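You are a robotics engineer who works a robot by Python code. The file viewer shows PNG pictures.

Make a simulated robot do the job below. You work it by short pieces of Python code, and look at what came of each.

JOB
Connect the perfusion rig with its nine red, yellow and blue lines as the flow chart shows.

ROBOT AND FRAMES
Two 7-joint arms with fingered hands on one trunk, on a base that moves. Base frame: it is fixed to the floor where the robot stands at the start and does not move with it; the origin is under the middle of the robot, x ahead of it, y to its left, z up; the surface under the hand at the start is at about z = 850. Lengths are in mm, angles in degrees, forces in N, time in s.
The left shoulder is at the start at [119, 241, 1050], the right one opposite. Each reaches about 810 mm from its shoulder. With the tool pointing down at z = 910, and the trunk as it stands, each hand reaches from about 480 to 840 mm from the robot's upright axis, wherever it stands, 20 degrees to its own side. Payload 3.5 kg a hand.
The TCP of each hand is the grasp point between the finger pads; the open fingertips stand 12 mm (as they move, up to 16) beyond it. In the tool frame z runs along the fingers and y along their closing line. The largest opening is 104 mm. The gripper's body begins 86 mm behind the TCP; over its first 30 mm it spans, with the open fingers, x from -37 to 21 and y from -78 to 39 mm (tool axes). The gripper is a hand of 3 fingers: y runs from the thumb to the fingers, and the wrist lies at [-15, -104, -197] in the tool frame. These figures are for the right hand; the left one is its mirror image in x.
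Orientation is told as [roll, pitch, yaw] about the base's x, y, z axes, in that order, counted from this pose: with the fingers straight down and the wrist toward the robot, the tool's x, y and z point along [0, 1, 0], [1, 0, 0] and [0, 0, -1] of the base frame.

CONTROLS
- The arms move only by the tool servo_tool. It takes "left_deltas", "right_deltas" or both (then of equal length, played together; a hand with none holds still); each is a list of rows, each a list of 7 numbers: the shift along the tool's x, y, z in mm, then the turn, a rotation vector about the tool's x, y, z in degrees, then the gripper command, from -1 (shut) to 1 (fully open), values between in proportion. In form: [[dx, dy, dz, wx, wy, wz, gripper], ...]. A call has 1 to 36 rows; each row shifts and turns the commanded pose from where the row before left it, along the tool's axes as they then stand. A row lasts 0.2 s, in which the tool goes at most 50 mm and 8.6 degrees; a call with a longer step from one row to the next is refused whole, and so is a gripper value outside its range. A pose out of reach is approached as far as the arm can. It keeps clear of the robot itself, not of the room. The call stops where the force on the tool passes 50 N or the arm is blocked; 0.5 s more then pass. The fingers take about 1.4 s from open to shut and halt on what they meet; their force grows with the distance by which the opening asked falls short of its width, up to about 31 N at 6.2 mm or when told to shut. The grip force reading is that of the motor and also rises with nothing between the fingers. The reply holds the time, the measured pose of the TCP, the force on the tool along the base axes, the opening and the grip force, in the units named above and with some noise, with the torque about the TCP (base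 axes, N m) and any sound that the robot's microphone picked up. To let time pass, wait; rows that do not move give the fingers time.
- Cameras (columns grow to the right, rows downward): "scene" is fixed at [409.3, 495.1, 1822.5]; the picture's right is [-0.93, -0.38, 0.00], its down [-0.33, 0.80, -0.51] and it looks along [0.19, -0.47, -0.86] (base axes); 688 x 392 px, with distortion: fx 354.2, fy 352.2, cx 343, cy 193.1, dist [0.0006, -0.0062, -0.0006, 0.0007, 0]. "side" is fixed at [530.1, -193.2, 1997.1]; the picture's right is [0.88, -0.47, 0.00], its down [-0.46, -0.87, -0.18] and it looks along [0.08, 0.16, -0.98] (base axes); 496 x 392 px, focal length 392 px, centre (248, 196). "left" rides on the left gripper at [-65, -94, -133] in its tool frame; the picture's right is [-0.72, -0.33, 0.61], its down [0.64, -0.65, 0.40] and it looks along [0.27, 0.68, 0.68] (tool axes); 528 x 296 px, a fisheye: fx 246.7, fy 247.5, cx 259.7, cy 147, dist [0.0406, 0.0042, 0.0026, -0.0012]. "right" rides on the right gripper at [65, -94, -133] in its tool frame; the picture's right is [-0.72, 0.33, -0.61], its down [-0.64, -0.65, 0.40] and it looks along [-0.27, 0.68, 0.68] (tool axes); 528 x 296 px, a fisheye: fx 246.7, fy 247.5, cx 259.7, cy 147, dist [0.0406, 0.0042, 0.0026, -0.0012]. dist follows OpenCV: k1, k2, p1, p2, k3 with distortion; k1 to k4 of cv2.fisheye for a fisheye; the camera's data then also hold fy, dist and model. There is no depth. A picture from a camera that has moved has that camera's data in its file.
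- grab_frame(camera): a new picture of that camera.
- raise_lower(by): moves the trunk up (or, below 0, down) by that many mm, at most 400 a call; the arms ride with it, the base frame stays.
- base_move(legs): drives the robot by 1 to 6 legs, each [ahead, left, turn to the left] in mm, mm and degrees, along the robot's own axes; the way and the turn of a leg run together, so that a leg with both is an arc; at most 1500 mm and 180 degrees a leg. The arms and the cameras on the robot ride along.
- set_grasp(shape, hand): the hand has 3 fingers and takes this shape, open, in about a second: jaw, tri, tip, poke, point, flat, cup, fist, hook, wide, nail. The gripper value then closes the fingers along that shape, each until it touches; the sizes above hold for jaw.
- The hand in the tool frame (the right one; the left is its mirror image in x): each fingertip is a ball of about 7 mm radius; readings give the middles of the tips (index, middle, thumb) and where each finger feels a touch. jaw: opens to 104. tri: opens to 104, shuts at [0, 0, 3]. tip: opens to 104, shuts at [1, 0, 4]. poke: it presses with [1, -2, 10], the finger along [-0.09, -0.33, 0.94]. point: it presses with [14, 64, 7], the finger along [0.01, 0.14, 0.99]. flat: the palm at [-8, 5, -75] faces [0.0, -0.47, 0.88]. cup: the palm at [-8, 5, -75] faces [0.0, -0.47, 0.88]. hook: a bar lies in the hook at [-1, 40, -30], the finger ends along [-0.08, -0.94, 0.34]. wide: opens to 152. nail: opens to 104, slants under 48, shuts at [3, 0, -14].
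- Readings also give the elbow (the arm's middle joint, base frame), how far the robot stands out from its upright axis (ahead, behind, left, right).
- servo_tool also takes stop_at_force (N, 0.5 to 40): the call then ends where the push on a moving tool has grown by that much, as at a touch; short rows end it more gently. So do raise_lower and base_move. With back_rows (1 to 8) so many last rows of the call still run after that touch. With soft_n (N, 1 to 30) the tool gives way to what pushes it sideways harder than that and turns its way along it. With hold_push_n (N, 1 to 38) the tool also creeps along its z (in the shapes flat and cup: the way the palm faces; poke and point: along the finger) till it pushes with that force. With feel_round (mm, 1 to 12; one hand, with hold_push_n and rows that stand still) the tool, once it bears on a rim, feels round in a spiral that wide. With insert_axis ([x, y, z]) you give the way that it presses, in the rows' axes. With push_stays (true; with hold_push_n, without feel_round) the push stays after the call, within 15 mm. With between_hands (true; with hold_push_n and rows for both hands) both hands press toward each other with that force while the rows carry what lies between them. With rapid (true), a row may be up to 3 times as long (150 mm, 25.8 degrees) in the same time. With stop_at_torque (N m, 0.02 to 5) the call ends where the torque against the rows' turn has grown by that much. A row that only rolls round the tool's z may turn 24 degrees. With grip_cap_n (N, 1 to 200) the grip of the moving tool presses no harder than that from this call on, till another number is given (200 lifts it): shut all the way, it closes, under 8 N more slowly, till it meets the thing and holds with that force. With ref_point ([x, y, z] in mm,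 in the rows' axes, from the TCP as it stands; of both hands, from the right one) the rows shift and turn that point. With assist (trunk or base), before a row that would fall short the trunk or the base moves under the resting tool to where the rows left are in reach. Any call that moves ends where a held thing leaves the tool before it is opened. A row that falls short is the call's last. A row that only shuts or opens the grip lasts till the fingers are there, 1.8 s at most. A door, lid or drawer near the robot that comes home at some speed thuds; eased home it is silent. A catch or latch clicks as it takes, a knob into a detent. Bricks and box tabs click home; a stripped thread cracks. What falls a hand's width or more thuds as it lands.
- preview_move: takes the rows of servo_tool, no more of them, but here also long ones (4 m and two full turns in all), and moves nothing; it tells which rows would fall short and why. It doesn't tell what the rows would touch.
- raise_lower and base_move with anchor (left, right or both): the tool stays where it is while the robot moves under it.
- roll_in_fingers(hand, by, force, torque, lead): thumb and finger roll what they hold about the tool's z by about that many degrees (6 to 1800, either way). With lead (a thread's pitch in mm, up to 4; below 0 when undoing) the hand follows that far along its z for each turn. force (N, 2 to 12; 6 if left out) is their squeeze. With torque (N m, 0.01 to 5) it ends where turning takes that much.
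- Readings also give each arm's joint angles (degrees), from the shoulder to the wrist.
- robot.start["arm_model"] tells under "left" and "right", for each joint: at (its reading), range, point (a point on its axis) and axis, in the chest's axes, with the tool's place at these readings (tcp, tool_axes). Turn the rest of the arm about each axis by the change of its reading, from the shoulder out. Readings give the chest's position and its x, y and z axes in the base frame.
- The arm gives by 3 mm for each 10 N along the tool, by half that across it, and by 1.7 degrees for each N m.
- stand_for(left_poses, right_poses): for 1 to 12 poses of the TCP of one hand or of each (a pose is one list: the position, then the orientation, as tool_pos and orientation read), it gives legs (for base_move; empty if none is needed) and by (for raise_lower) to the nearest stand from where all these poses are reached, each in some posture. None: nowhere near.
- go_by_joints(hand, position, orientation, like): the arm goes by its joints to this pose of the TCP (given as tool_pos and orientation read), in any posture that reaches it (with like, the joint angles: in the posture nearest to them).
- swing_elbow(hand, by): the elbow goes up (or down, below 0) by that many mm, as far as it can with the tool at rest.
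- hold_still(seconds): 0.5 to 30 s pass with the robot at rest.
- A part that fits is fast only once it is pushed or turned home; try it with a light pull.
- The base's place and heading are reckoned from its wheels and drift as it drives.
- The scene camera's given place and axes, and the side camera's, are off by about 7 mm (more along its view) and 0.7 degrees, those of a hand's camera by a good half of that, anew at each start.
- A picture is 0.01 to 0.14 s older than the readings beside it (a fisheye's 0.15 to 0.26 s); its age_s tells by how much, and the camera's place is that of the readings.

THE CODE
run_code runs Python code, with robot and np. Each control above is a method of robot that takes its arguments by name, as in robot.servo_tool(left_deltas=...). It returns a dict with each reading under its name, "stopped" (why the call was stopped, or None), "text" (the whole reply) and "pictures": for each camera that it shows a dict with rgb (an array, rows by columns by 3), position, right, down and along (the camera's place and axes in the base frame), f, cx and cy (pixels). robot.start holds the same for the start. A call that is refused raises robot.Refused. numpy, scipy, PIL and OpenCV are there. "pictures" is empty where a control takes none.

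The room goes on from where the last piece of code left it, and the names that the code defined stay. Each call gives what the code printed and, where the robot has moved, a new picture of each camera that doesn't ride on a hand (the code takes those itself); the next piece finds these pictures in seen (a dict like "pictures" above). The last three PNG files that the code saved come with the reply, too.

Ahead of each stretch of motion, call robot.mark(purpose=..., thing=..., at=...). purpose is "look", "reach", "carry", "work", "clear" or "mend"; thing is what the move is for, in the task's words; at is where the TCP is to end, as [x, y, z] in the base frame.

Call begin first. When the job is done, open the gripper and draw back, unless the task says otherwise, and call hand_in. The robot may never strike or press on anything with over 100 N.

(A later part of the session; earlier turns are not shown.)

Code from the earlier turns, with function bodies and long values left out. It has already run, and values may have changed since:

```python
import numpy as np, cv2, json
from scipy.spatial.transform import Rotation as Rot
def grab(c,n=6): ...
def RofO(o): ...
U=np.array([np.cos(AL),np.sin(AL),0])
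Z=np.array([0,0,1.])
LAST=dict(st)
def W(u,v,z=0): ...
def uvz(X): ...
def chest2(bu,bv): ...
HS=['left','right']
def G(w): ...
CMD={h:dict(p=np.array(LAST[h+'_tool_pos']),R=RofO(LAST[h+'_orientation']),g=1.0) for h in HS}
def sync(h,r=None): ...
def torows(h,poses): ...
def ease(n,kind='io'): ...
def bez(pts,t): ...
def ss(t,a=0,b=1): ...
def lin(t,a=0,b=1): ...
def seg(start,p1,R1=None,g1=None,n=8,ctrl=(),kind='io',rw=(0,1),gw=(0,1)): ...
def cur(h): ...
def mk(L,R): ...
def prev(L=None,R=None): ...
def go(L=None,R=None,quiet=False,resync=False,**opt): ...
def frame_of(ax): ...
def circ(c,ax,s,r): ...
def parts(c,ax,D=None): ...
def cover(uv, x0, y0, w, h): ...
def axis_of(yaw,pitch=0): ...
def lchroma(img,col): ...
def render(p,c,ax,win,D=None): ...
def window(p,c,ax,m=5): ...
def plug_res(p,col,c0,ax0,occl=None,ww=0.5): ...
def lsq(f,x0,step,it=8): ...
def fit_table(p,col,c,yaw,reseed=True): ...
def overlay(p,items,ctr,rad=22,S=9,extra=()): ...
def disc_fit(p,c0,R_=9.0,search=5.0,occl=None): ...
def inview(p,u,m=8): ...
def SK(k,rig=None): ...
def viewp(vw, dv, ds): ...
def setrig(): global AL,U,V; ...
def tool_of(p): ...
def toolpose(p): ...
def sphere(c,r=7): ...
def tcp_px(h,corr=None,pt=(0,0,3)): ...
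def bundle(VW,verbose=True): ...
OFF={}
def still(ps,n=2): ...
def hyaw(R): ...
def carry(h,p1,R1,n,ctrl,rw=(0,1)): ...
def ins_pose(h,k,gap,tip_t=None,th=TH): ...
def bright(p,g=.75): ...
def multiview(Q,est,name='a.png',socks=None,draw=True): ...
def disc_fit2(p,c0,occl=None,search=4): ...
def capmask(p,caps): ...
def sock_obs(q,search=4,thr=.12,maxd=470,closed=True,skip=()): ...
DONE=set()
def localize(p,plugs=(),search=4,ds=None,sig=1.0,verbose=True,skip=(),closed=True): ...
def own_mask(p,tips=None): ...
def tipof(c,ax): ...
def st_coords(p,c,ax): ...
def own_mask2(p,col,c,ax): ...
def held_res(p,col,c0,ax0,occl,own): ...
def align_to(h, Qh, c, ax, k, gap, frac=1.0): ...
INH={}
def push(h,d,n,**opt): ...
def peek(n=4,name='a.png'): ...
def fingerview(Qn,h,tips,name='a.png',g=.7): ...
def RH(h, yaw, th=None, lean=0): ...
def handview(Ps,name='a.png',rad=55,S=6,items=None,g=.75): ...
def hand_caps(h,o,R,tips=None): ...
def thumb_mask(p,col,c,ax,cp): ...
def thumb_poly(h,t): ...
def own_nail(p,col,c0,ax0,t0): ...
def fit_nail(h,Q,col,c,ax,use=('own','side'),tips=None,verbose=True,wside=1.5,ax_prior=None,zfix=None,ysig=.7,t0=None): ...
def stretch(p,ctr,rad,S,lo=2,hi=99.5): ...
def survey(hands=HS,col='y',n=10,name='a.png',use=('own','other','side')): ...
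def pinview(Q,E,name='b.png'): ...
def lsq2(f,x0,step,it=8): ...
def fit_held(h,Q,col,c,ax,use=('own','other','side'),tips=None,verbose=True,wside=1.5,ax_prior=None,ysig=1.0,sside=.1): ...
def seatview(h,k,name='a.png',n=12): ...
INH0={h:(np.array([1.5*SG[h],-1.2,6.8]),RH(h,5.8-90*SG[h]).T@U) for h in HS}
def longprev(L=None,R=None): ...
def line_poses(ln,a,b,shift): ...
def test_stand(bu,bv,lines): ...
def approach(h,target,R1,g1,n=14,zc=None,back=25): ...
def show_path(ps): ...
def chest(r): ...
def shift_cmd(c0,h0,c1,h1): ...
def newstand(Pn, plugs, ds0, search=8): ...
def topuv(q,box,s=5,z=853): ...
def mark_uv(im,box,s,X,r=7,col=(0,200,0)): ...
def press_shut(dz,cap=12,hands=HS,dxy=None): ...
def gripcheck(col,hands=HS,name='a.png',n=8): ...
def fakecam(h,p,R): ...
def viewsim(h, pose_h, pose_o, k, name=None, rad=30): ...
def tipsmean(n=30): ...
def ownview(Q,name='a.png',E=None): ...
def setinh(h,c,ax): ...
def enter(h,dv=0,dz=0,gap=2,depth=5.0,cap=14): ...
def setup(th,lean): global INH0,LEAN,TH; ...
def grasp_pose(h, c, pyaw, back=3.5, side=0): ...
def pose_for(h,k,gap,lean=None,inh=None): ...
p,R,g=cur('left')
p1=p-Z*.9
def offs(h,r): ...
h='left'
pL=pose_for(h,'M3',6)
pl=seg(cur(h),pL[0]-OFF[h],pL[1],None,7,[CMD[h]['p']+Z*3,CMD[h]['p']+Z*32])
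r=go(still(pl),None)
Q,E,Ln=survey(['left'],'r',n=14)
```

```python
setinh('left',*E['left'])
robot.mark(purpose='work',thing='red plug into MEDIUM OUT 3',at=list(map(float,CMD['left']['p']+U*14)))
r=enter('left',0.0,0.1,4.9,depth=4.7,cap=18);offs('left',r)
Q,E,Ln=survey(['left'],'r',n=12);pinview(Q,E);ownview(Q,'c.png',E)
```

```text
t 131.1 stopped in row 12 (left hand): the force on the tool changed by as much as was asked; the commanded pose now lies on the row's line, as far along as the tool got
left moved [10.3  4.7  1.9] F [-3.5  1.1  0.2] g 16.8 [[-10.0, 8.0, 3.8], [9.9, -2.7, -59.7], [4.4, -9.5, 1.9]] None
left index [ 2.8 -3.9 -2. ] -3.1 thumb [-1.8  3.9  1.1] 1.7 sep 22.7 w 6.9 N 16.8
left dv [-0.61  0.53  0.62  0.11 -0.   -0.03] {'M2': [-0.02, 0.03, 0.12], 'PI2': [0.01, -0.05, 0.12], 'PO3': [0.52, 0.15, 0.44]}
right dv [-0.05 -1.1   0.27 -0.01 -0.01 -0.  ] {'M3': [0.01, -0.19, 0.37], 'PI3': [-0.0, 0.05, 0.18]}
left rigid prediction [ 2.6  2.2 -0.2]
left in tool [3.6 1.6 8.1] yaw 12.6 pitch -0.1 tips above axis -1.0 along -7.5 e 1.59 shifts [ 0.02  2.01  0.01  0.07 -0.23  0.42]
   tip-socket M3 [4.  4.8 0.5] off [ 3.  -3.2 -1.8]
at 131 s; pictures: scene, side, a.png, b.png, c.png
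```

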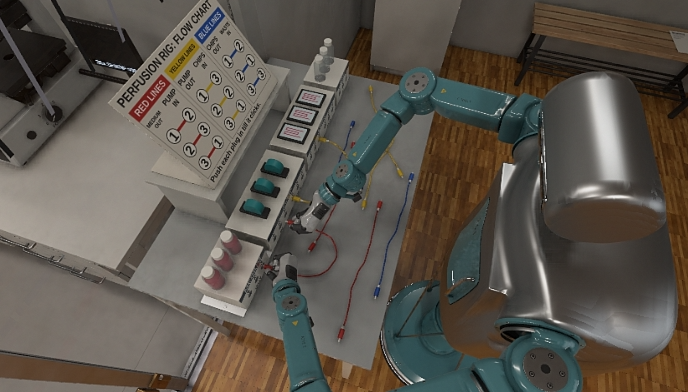

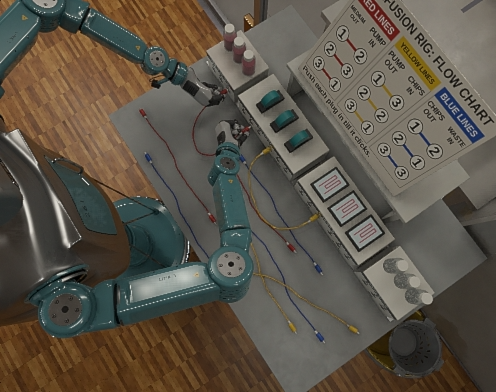

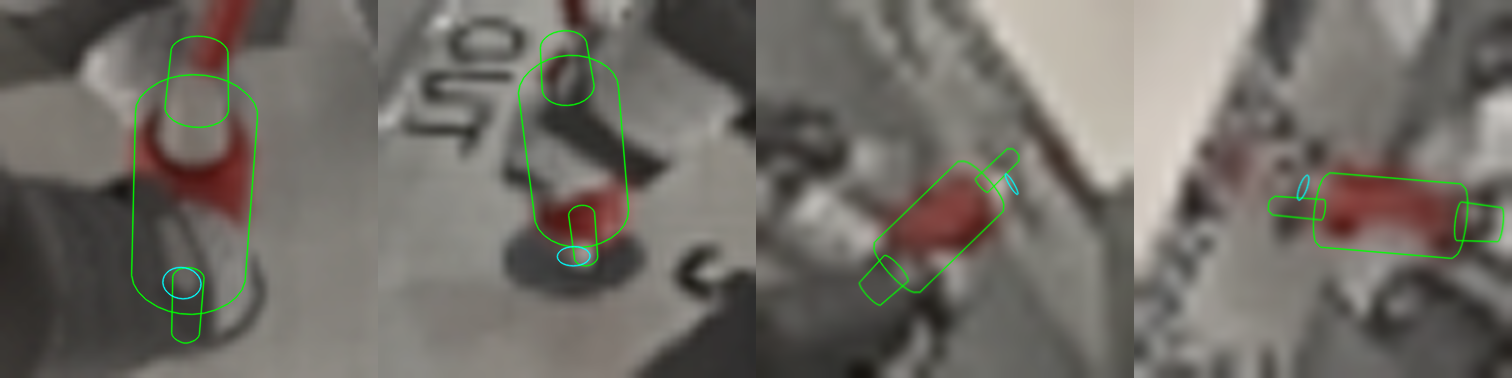

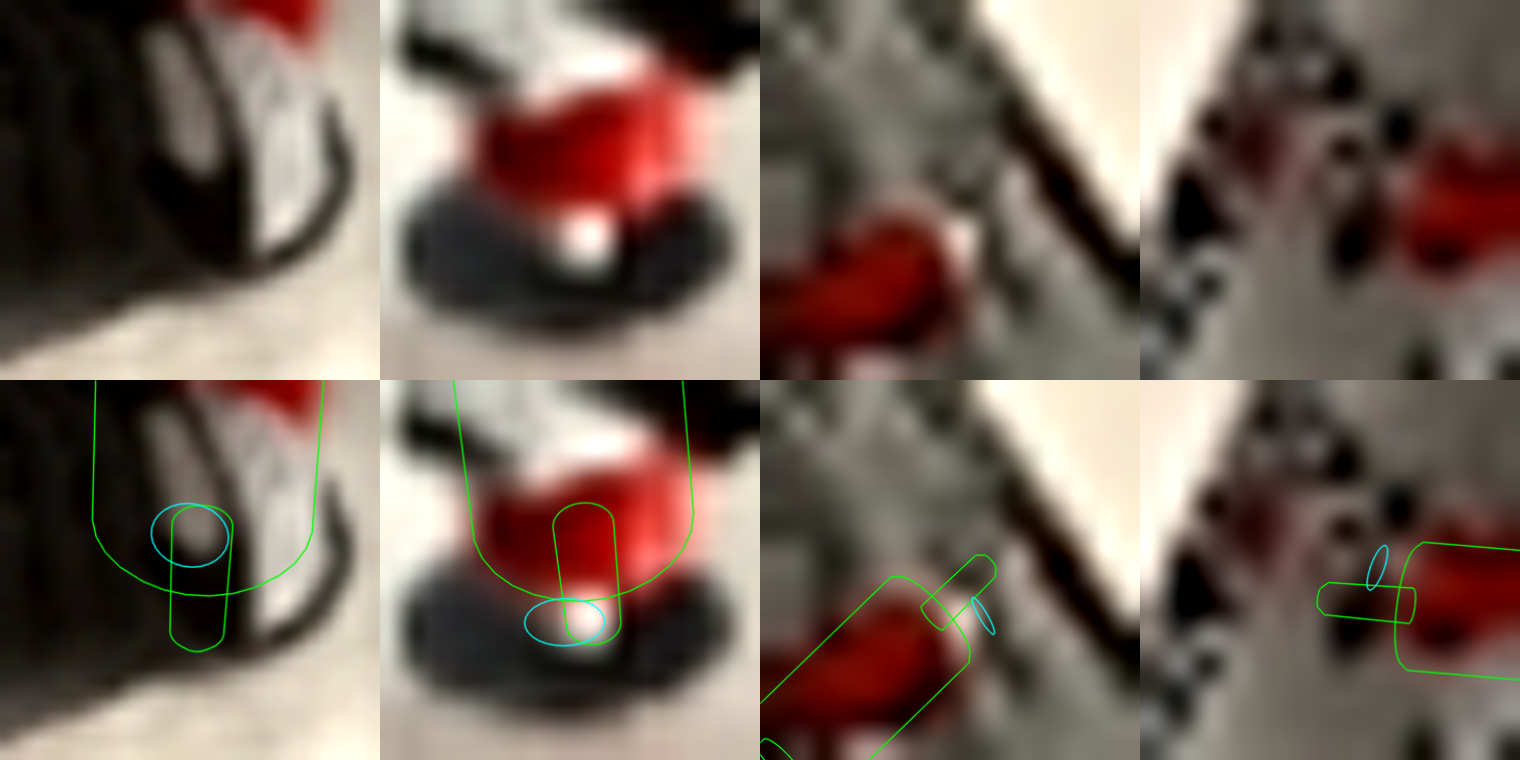

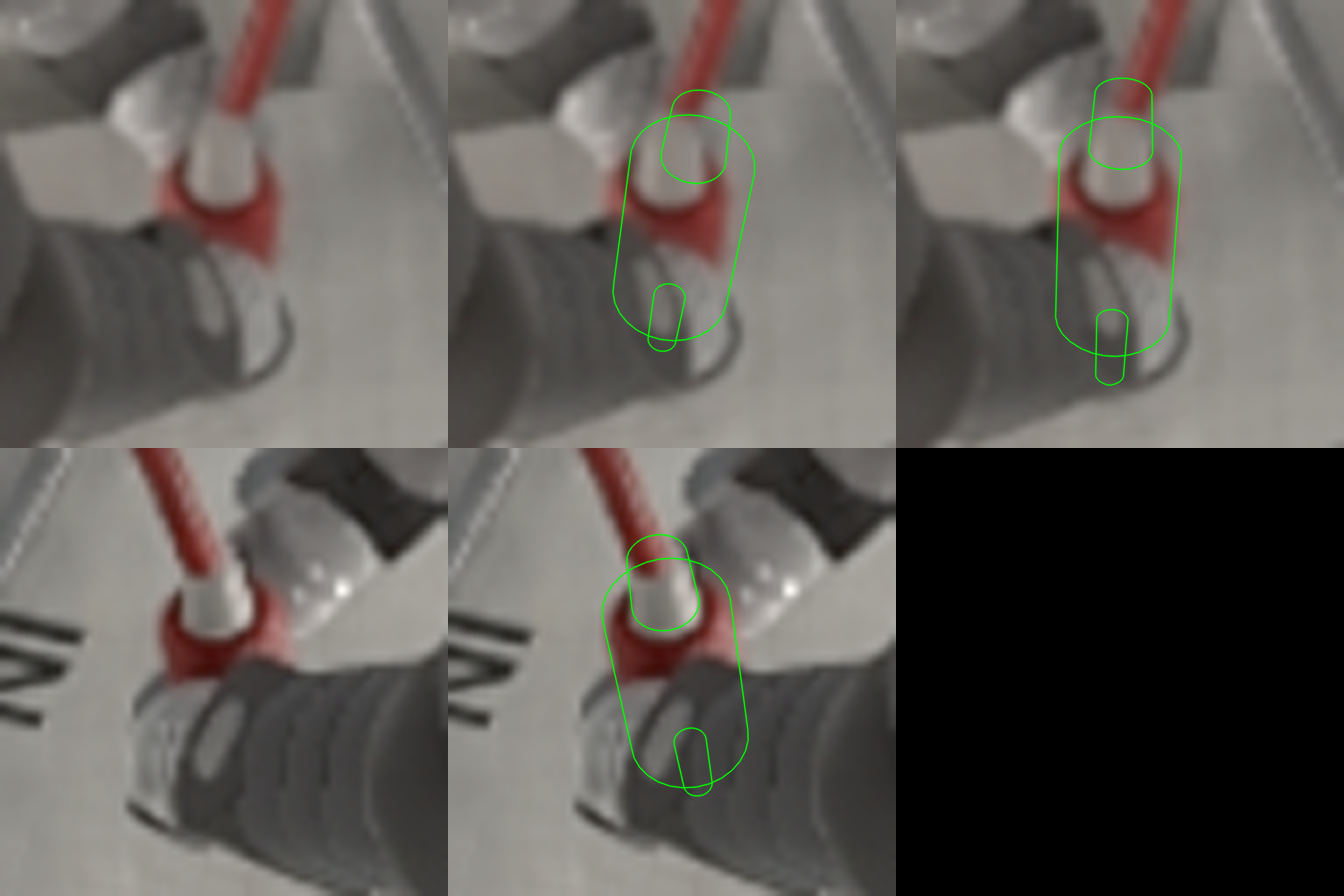

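```python
h='left';print(uvz(CMD[h]['p']).round(1),uvz(toolpose(Q[h])[0]).round(1),uvz(pL[0]).round(1))
ps=still(seg(cur(h),CMD[h]['p']+W(0,-2.5,0),n=2,kind='lin'),3)
r=go(ps,None,grip_cap_n=10);print(r['left_fingertips'],r.get('left_touch'));offs(h,r)
Q,E,Ln=survey(['left'],'r',n=12);pinview(Q,E);ownview(Q,'c.png',E);print(uvz(toolpose(Q[h])[0]).round(1))
```

```text
[728.1 229.4 897.1] [730.8 225.9 895.3] [722.9 224.4 895.4]
t 132.9 stopped: None
  left [[700.5, 296.0, 896.0], [44.9, -4.5, -84.2], [-0.4, -0.5, -0.9], 6.0, 4.7]
  right [[703.2, 156.9, 907.8], [-45.0, -1.3, 95.8], [-0.5, -0.9, 0.5], 6.7, 4.7]
  extra {'left_mean force': [-1.62, -0.7, -0.33], 'left_touch': [[-0.7, 6.7, 4.2], None, [0.8, -6.1, 4.0]], 'right_mean force': [-0.18, -0.12, -0.31], 'right_touch': [[1.6, 6.4, 4.2], None, [-0.2, -5.6, 4.1]], "left joints allow a turn about the tool's z of": [240.0, -140.0]}
[[-1.1, 11.0, 4.5], [9.9, -2.7, -59.7], [1.9, -11.1, 3.6]] [[-0.7, 6.7, 4.2], None, [0.8, -6.1, 4.0]]
left index [ 0.4 -4.3 -0.3] -0.2 thumb [-1.1  5.   0.4] 0.7 sep 22.3 w 6.0 N 4.7
left dv [-1.21 -1.63 -0.34 -0.    0.02 -0.08] {'M2': [0.03, -0.02, 0.14], 'PI1': [-0.17, 0.04, 0.25], 'PI2': [-0.02, -0.0, 0.12], 'PO3': [0.8, -0.26, 0.47]}
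right dv [ 0.59 -1.34 -0.04 -0.01 -0.   -0.04] {'PI3': [-0.01, 0.03, 0.18]}
left rigid prediction [ 3.4 -1.8  0.1]
left in tool [ 2.2 -0.2  7.3] yaw 7.0 pitch 2.0 tips above axis 1.2 along -3.5 e 0.91 shifts [-0.02  0.23  0.    0.07 -0.15  0.03]
   tip-socket M3 [3.6 0.5 0.9] off [ 4.  -4.6 -1.6]
[731.6 221.9 895.5]
at 133 s; pictures: scene, side, a.png, b.png, c.png
```

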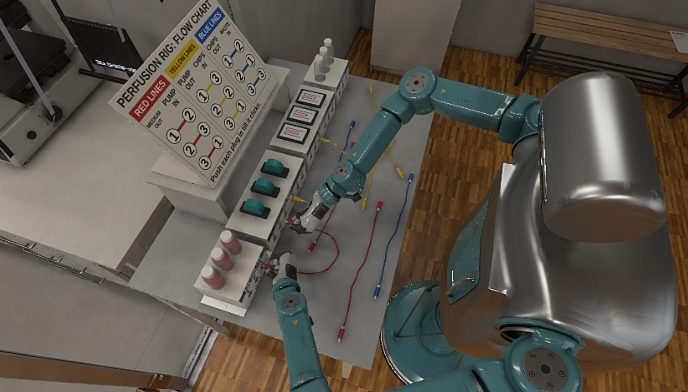

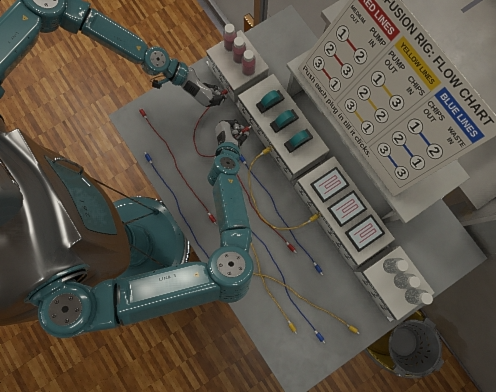

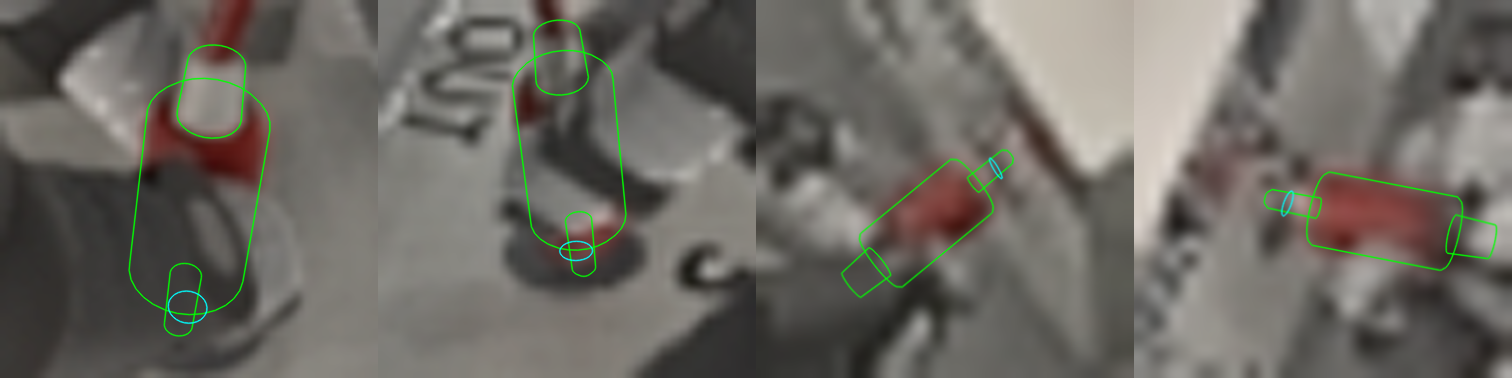

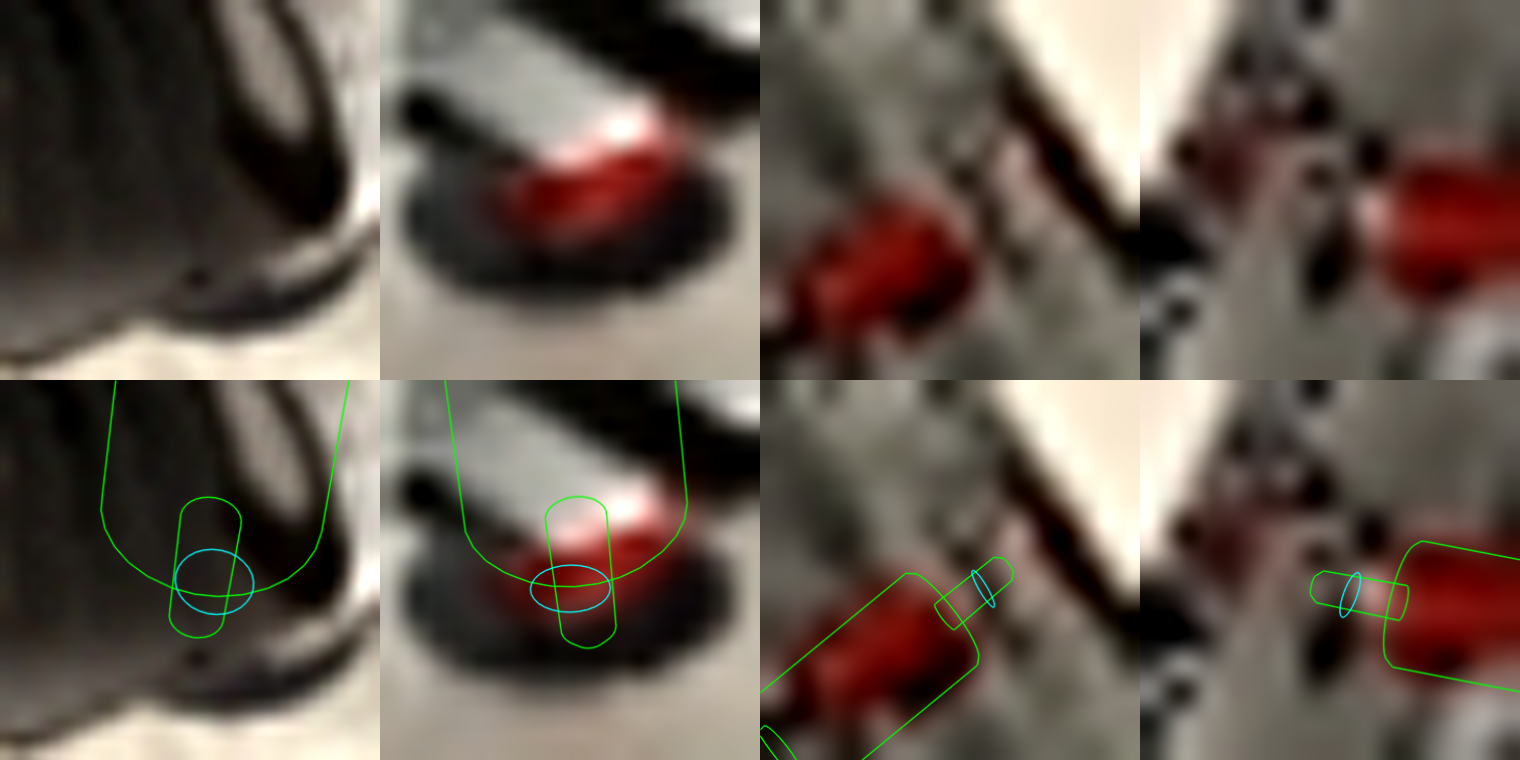

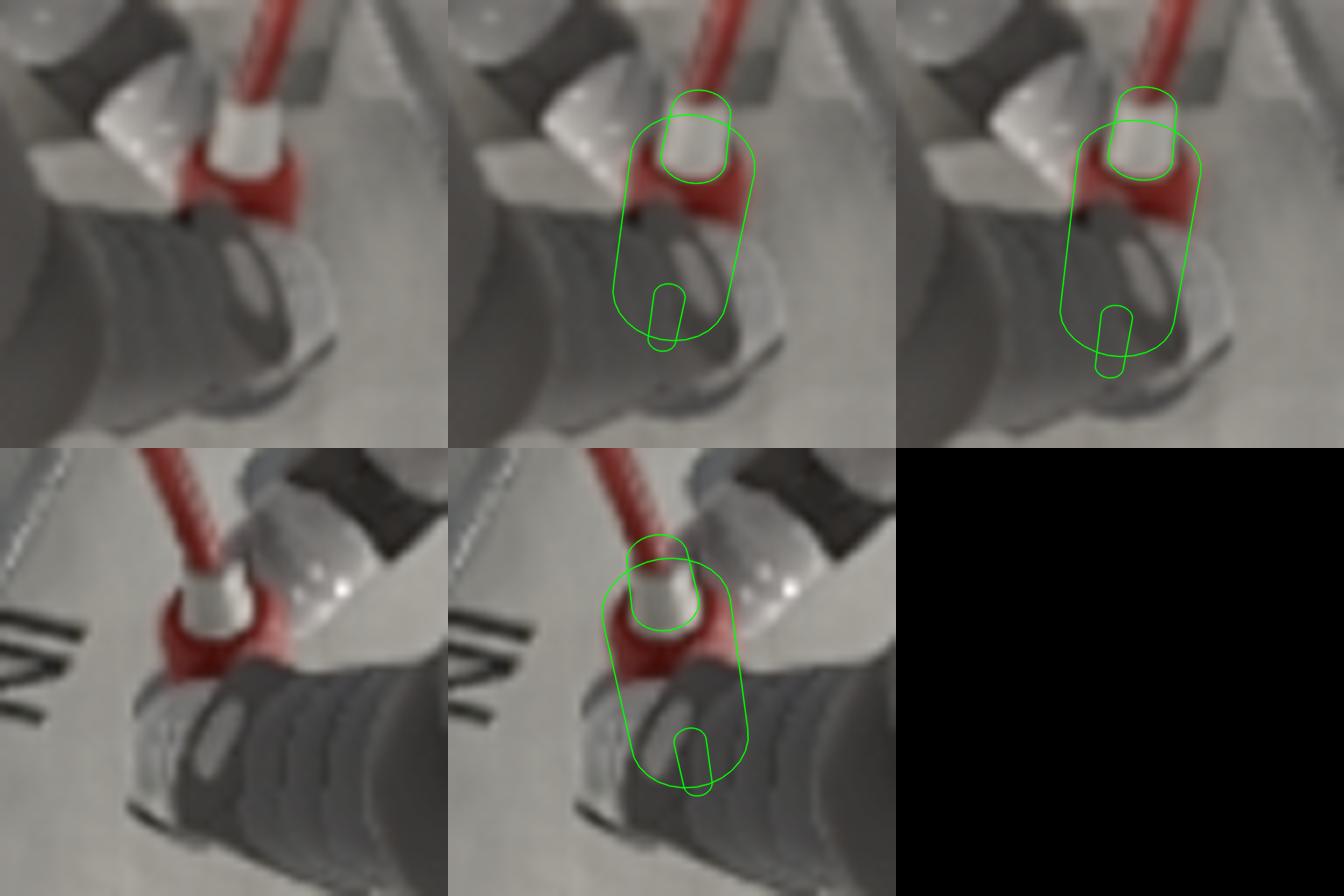

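```python
def shove(h,d,dv=0,dz=0,cap=13,n=5,yaw=0):
    p0,R0_,g=cur(h);R1=Rot.from_euler('z',yaw,degrees=True).as_matrix()@R0_
    ps=seg(cur(h),p0+W(d,dv,dz),R1,None,n,[p0+W(d/2,dv,dz)],'lin');ps=still(ps,2);pr=np.array(LAST[h+'_tool_pos'])
    r=go(ps if h=='left' else None,ps if h=='right' else None,quiet=True,grip_cap_n=cap)
    print('t',r['t'],r['stopped'],'HEARD',r.get('heard'));print(h,'moved',uvz(np.array(r[h+'_tool_pos'])-pr).round(1),'F',uvz(r.get(h+'_mean force',r[h+'_wrist_force'])).round(1),r[h+'_fingertips']);offs(h,r)
    return r
r=shove('left',11,1.8,0,13)
Qn=seatview('left','M3')
```

```text
t 134.5 None HEARD None
left moved [ 5.6 -0.3  0.3] F [-12.3   0.8   1.4] [[-1.6, 11.1, 4.7], [9.1, -1.4, -58.6], [-2.9, -9.7, 3.1]]
left index [-1.4 -3.8 -0.8] 0.7 thumb [1.  4.  0.3] -0.8 sep 20.9 w 7.3 N 13.0
left dv [-1.06 -1.08  0.25 -0.01 -0.   -0.05] {'M2': [0.03, -0.01, 0.14], 'PI1': [-0.13, -0.02, 0.34], 'PI2': [-0.05, -0.01, 0.12], 'PO3': [0.83, -0.02, 0.47]}
right dv [ 1.23 -2.72  0.58 -0.01 -0.03 -0.07] {'PI3': [0.0, 0.05, 0.18]}
at 135 s; pictures: scene, side, a.png
```

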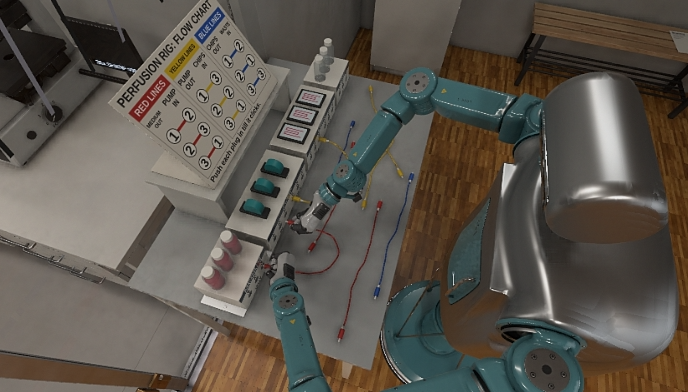

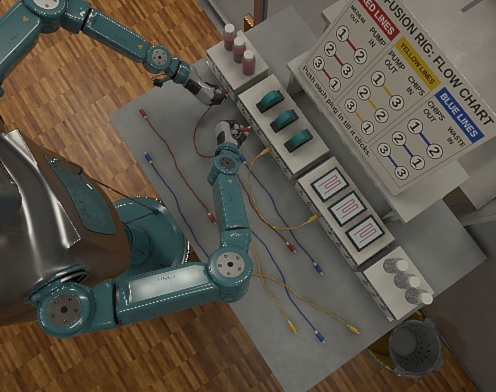

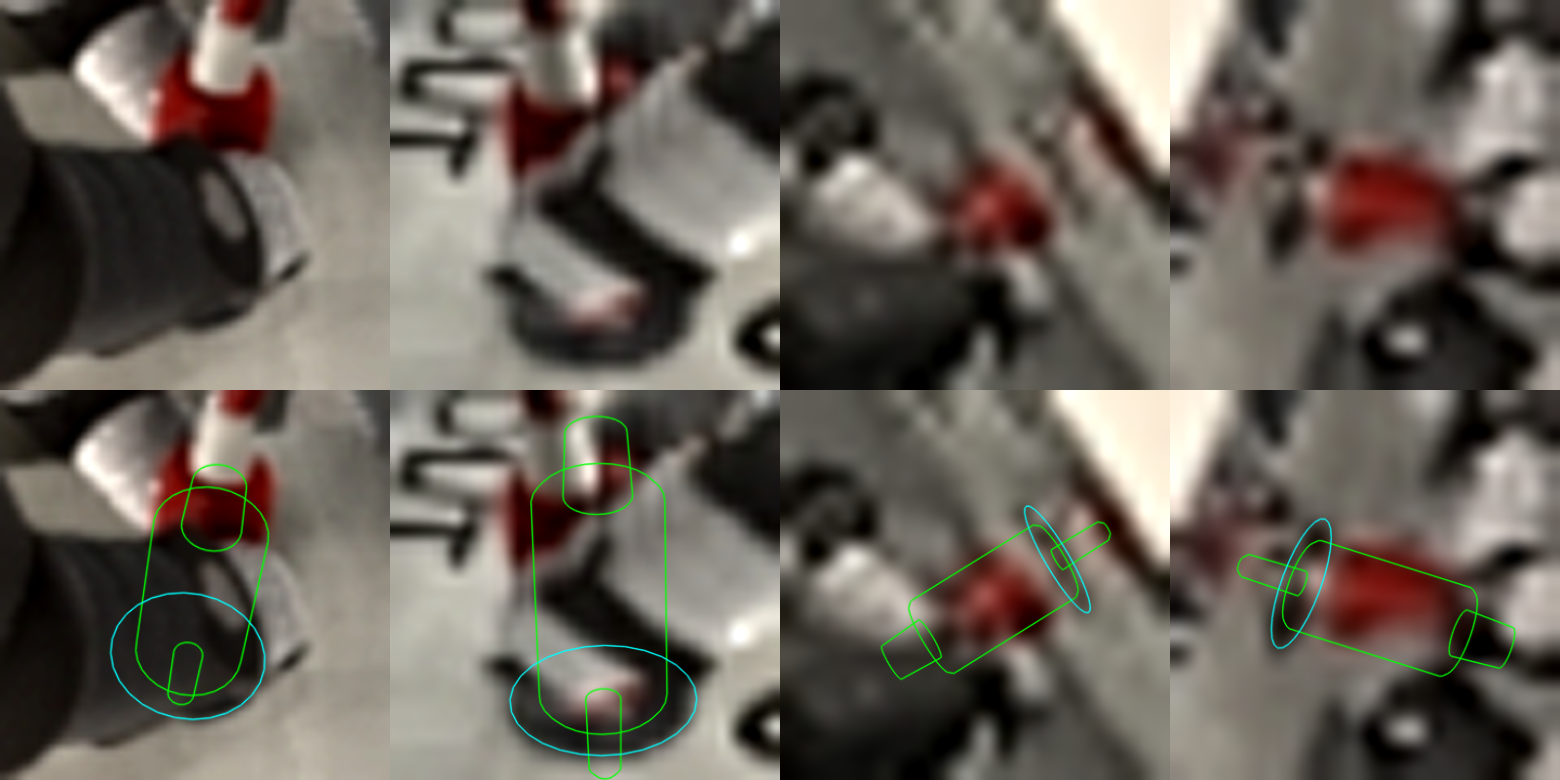

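```python
r=shove('left',4.5,1.5,1.2,15,n=3,yaw=-4)
Qn=seatview('left','M3')
```

```text
t 135.6 None HEARD snap
left moved [3.4 3.6 0.6] F [-12.    2.3   1.6] [[-3.4, 10.6, 4.0], [9.1, -1.4, -58.6], [-1.3, -10.3, 1.9]]
left index [ 1.7 -3.1 -0.4] -1.2 thumb [0.1 5.1 1.3] 0.5 sep 21.1 w 8.2 N 15.2
left dv [-0.68 -1.83  0.8   0.03 -0.01 -0.04] {'M1': [-0.01, 0.13, 0.25], 'M2': [-0.03, -0.09, 0.16], 'PI2': [0.02, 0.01, 0.12]}
right dv [ 1.21 -2.48  0.64 -0.01 -0.03 -0.07] {'PI3': [0.0, 0.05, 0.17]}
at 136 s; pictures: scene, side, a.png
```

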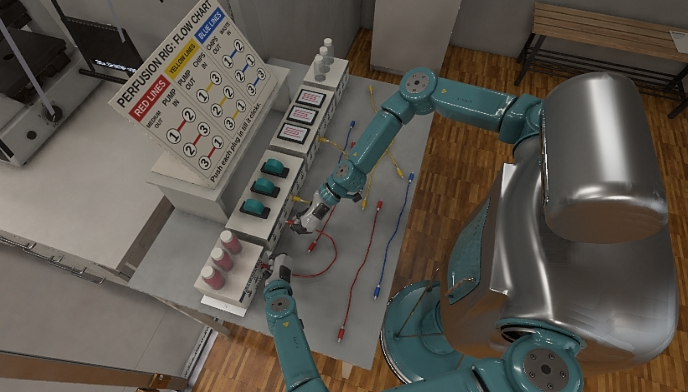

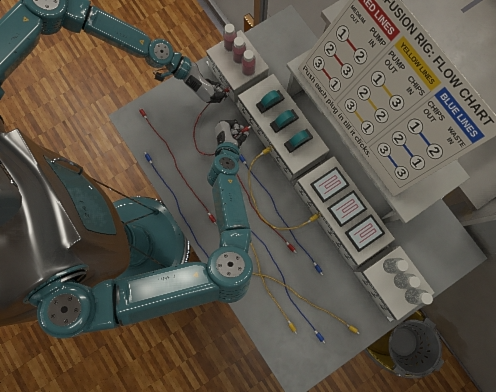

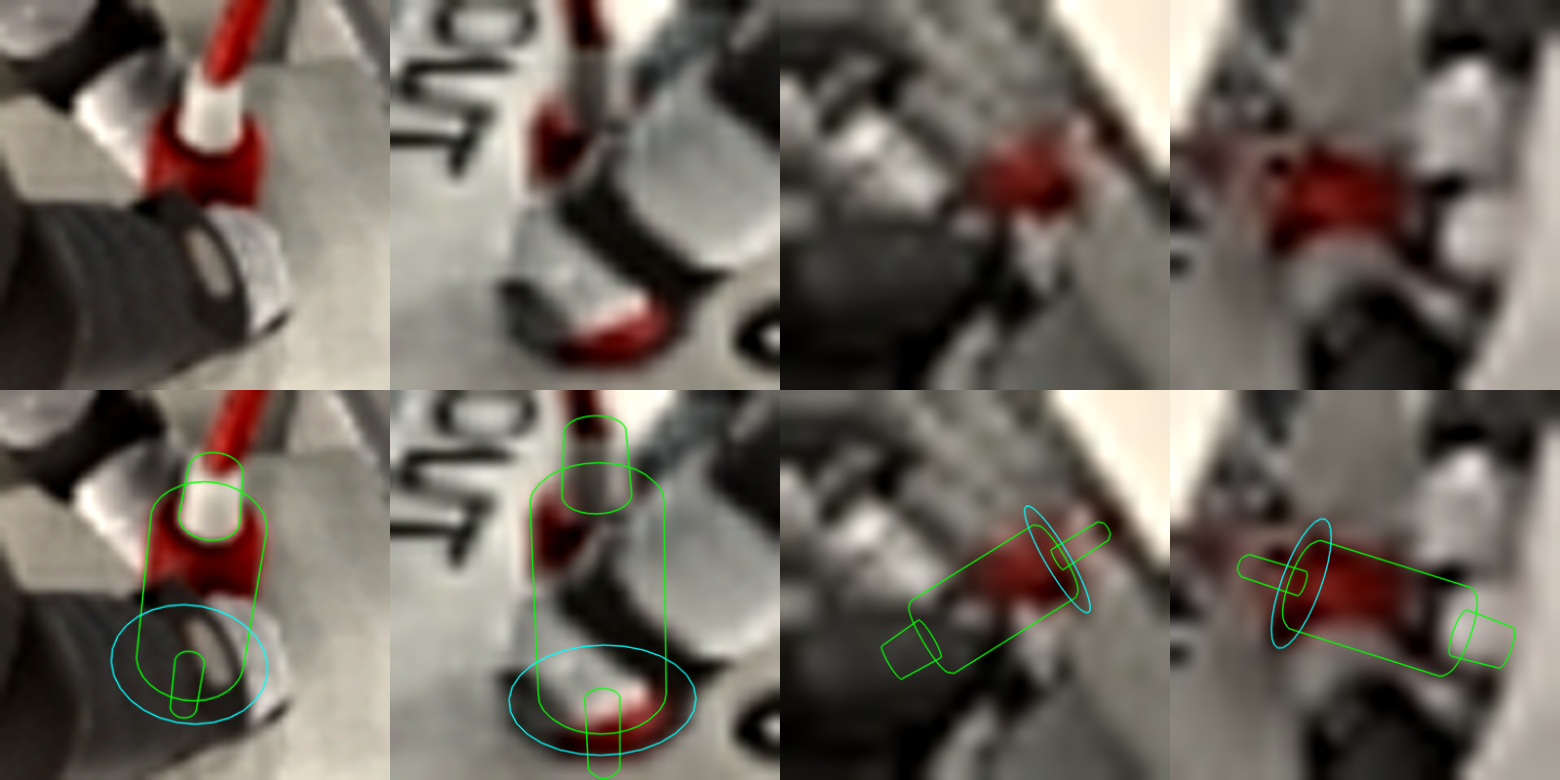

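```python
def pull(h,d,dv=0,dz=0,yaw=0,cap=12):
    p0,R0_,g=cur(h);R1=Rot.from_euler('z',yaw,degrees=True).as_matrix()@R0_
    ps=still(seg(cur(h),p0+W(-d,dv,dz),R1,None,3,kind='lin'),3);pr=np.array(LAST[h+'_tool_pos'])
    r=go(ps if h=='left' else None,ps if h=='right' else None,quiet=True,grip_cap_n=cap)
    F=uvz(r.get(h+'_mean force',r[h+'_wrist_force']))
    print('t',r['t'],r['stopped'],'HEARD',r.get('heard'));print(h,'moved',uvz(np.array(r[h+'_tool_pos'])-pr).round(1),'F',F.round(1));offs(h,r)
    return r,F
robot.mark(purpose='work',thing='light pull on the red plug in MEDIUM OUT 3',at=list(map(float,CMD['left']['p']-U*10)))
r,F=pull('left',10.5,-2,-1,yaw=3)
Qn=seatview('left','M3')
```

```text
t 136.9 None HEARD None
left moved [-2.1 -1.3 -0.9] F [ 1.6  1.8 -2.4]
left index [ 0.9 -5.1 -0.2] -0.4 thumb [-1.5  4.7 -0.6] 0.3 sep 22.0 w 6.8 N 11.7
left dv [-0.1  -1.29  0.03  0.01  0.   -0.02] {'M2': [-0.0, -0.02, 0.16], 'PI1': [-0.24, -0.0, 0.25], 'PI2': [0.05, 0.01, 0.12]}
right dv [ 0.75 -1.78  0.02 -0.01 -0.01 -0.05] {'PI3': [-0.01, 0.04, 0.18]}
at 137 s; pictures: scene, side, a.png
```

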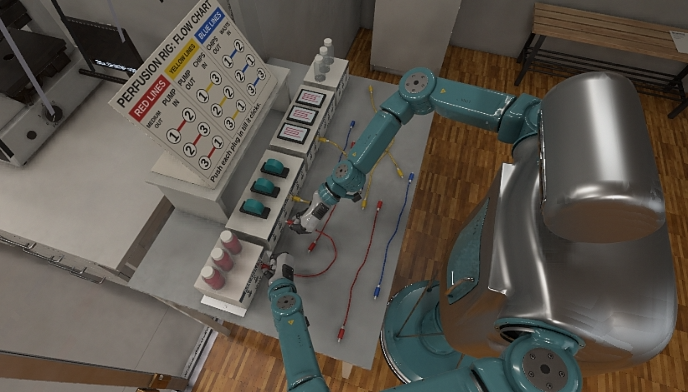

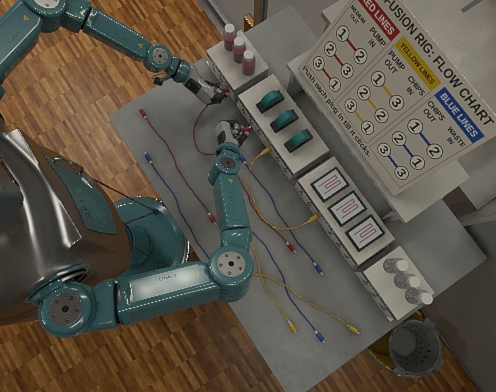

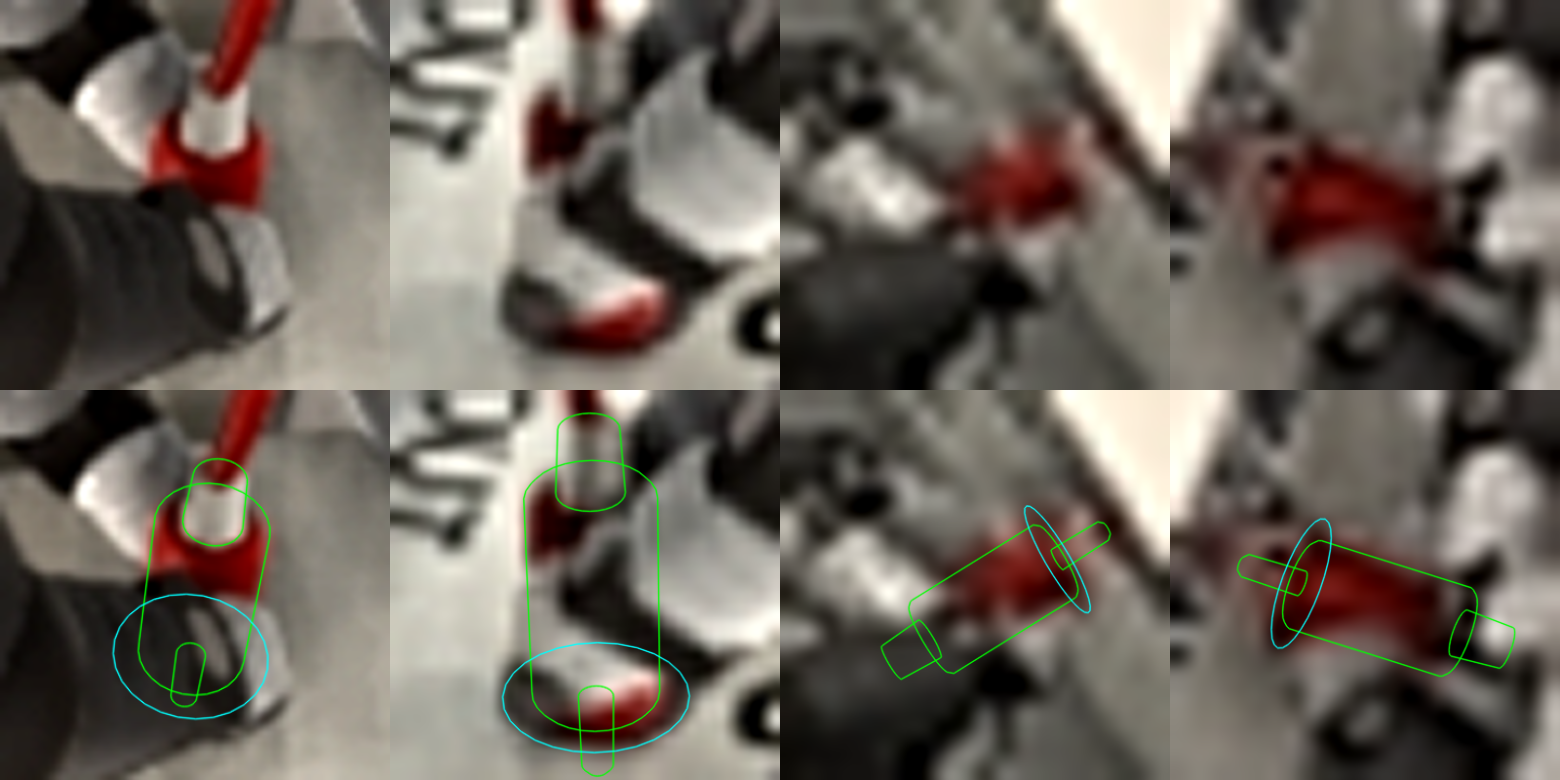

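```python
DONE.add('M3');OFF['left']=np.array([3.3,-2.8,0.3]);INH['right']=INH0['right']
def release(h,dest,R1=None,n=7,w=17,g1=None):
    p0,R0_,g=cur(h);a=[(p0,R0_,G(w))]
    return a+seg(a[-1],dest,R1,G(w) if g1 is None else g1,n,[p0+W(-6,0,30),p0+W(-10,0,36)*1.0+(dest-p0)*[.3,.3,0]],'io',(.3,1),(.4,1))
pL=pose_for('left','M3',5,inh=INH0['left']);dest=pL[0]+W(-10,45,30)-OFF['left']
pR=pose_for('right','PI1',6.5)
robot.mark(purpose='carry',thing='red line to PUMP IN 1 (left hand lets go)',at=list(map(float,pR[0])))
pl=release('left',dest,pL[1],7)
pr=[cur('right')]*3+seg(cur('right'),pR[0]-OFF['right'],pR[1],None,7,[pR[0]-OFF['right']+W(-8,0,4)])
show_path(pl);show_path(pr)
r=go(still(pl),still(pr),grip_cap_n=10);offs('right',r)
Q,E,Ln=survey(['right'],'r',n=14);pinview(Q,E);ownview(Q,'c.png',E)
```

```text
[[733, 228, 897, -85], [731, 229, 905, -85], [728, 230, 915, -85], [724, 235, 923, -85], [720, 243, 927, -84], [716, 253, 928, -84], [713, 264, 927, -84], [711, 273, 925, -84]]
[[713, 84, 906, 96], [713, 84, 906, 96], [713, 84, 906, 96], [712, 94, 905, 96], [712, 107, 903, 96], [712, 120, 901, 96], [713, 130, 898, 96], [714, 136, 897, 96], [716, 139, 895, 96], [718, 139, 894, 96]]
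t 140.1 stopped: None
  left [[679.0, 339.9, 925.6], [44.7, -4.4, -84.8], [0.6, 0.1, -0.2], 16.7, 0.0]
  right [[700.6, 212.2, 897.3], [-45.1, -4.7, 95.7], [-0.5, 0.0, -0.6], 6.7, 4.2]
  extra {'left_mean force': [-0.05, -0.24, 0.45], 'right_mean force': [-0.21, 0.18, -0.09], 'right_touch': [[0.8, 6.2, 5.0], None, [-0.2, -5.3, 3.8]], "left joints allow a turn about the tool's z of": [230.0, -170.0], "right joints allow a turn about the tool's z of": [80.0, -30.0]}
right index [ 0.1 -5.5  0.9] 1.2 thumb [0.6 7.5 1.6] 0.9 sep 24.6 w 6.7 N 4.2
left dv [-0.31 -0.86 -0.09 -0.02  0.01 -0.02] {'M1': [0.02, -0.02, 0.13], 'M2': [-0.28, 0.07, 0.45]}
right dv [ 0.95 -2.65  0.34  0.03 -0.01 -0.07] {'M1': [0.03, 0.01, 0.14], 'PI2': [-0.03, 0.04, 0.18]}
right rigid prediction [-6.4 -0.6  1.2]
right in tool [-2.3  1.4  8.1] yaw 0.4 pitch 0.2 tips above axis 1.8 along -5.1 e 0.92 shifts [-0.17  0.59  0.03 -0.02 -0.06 -0.06]
   tip-socket PI1 [-4.6  0.8  1. ] off [ 5.  -0.6  2.1]
at 140 s; pictures: scene, side, a.png, b.png, c.png
```

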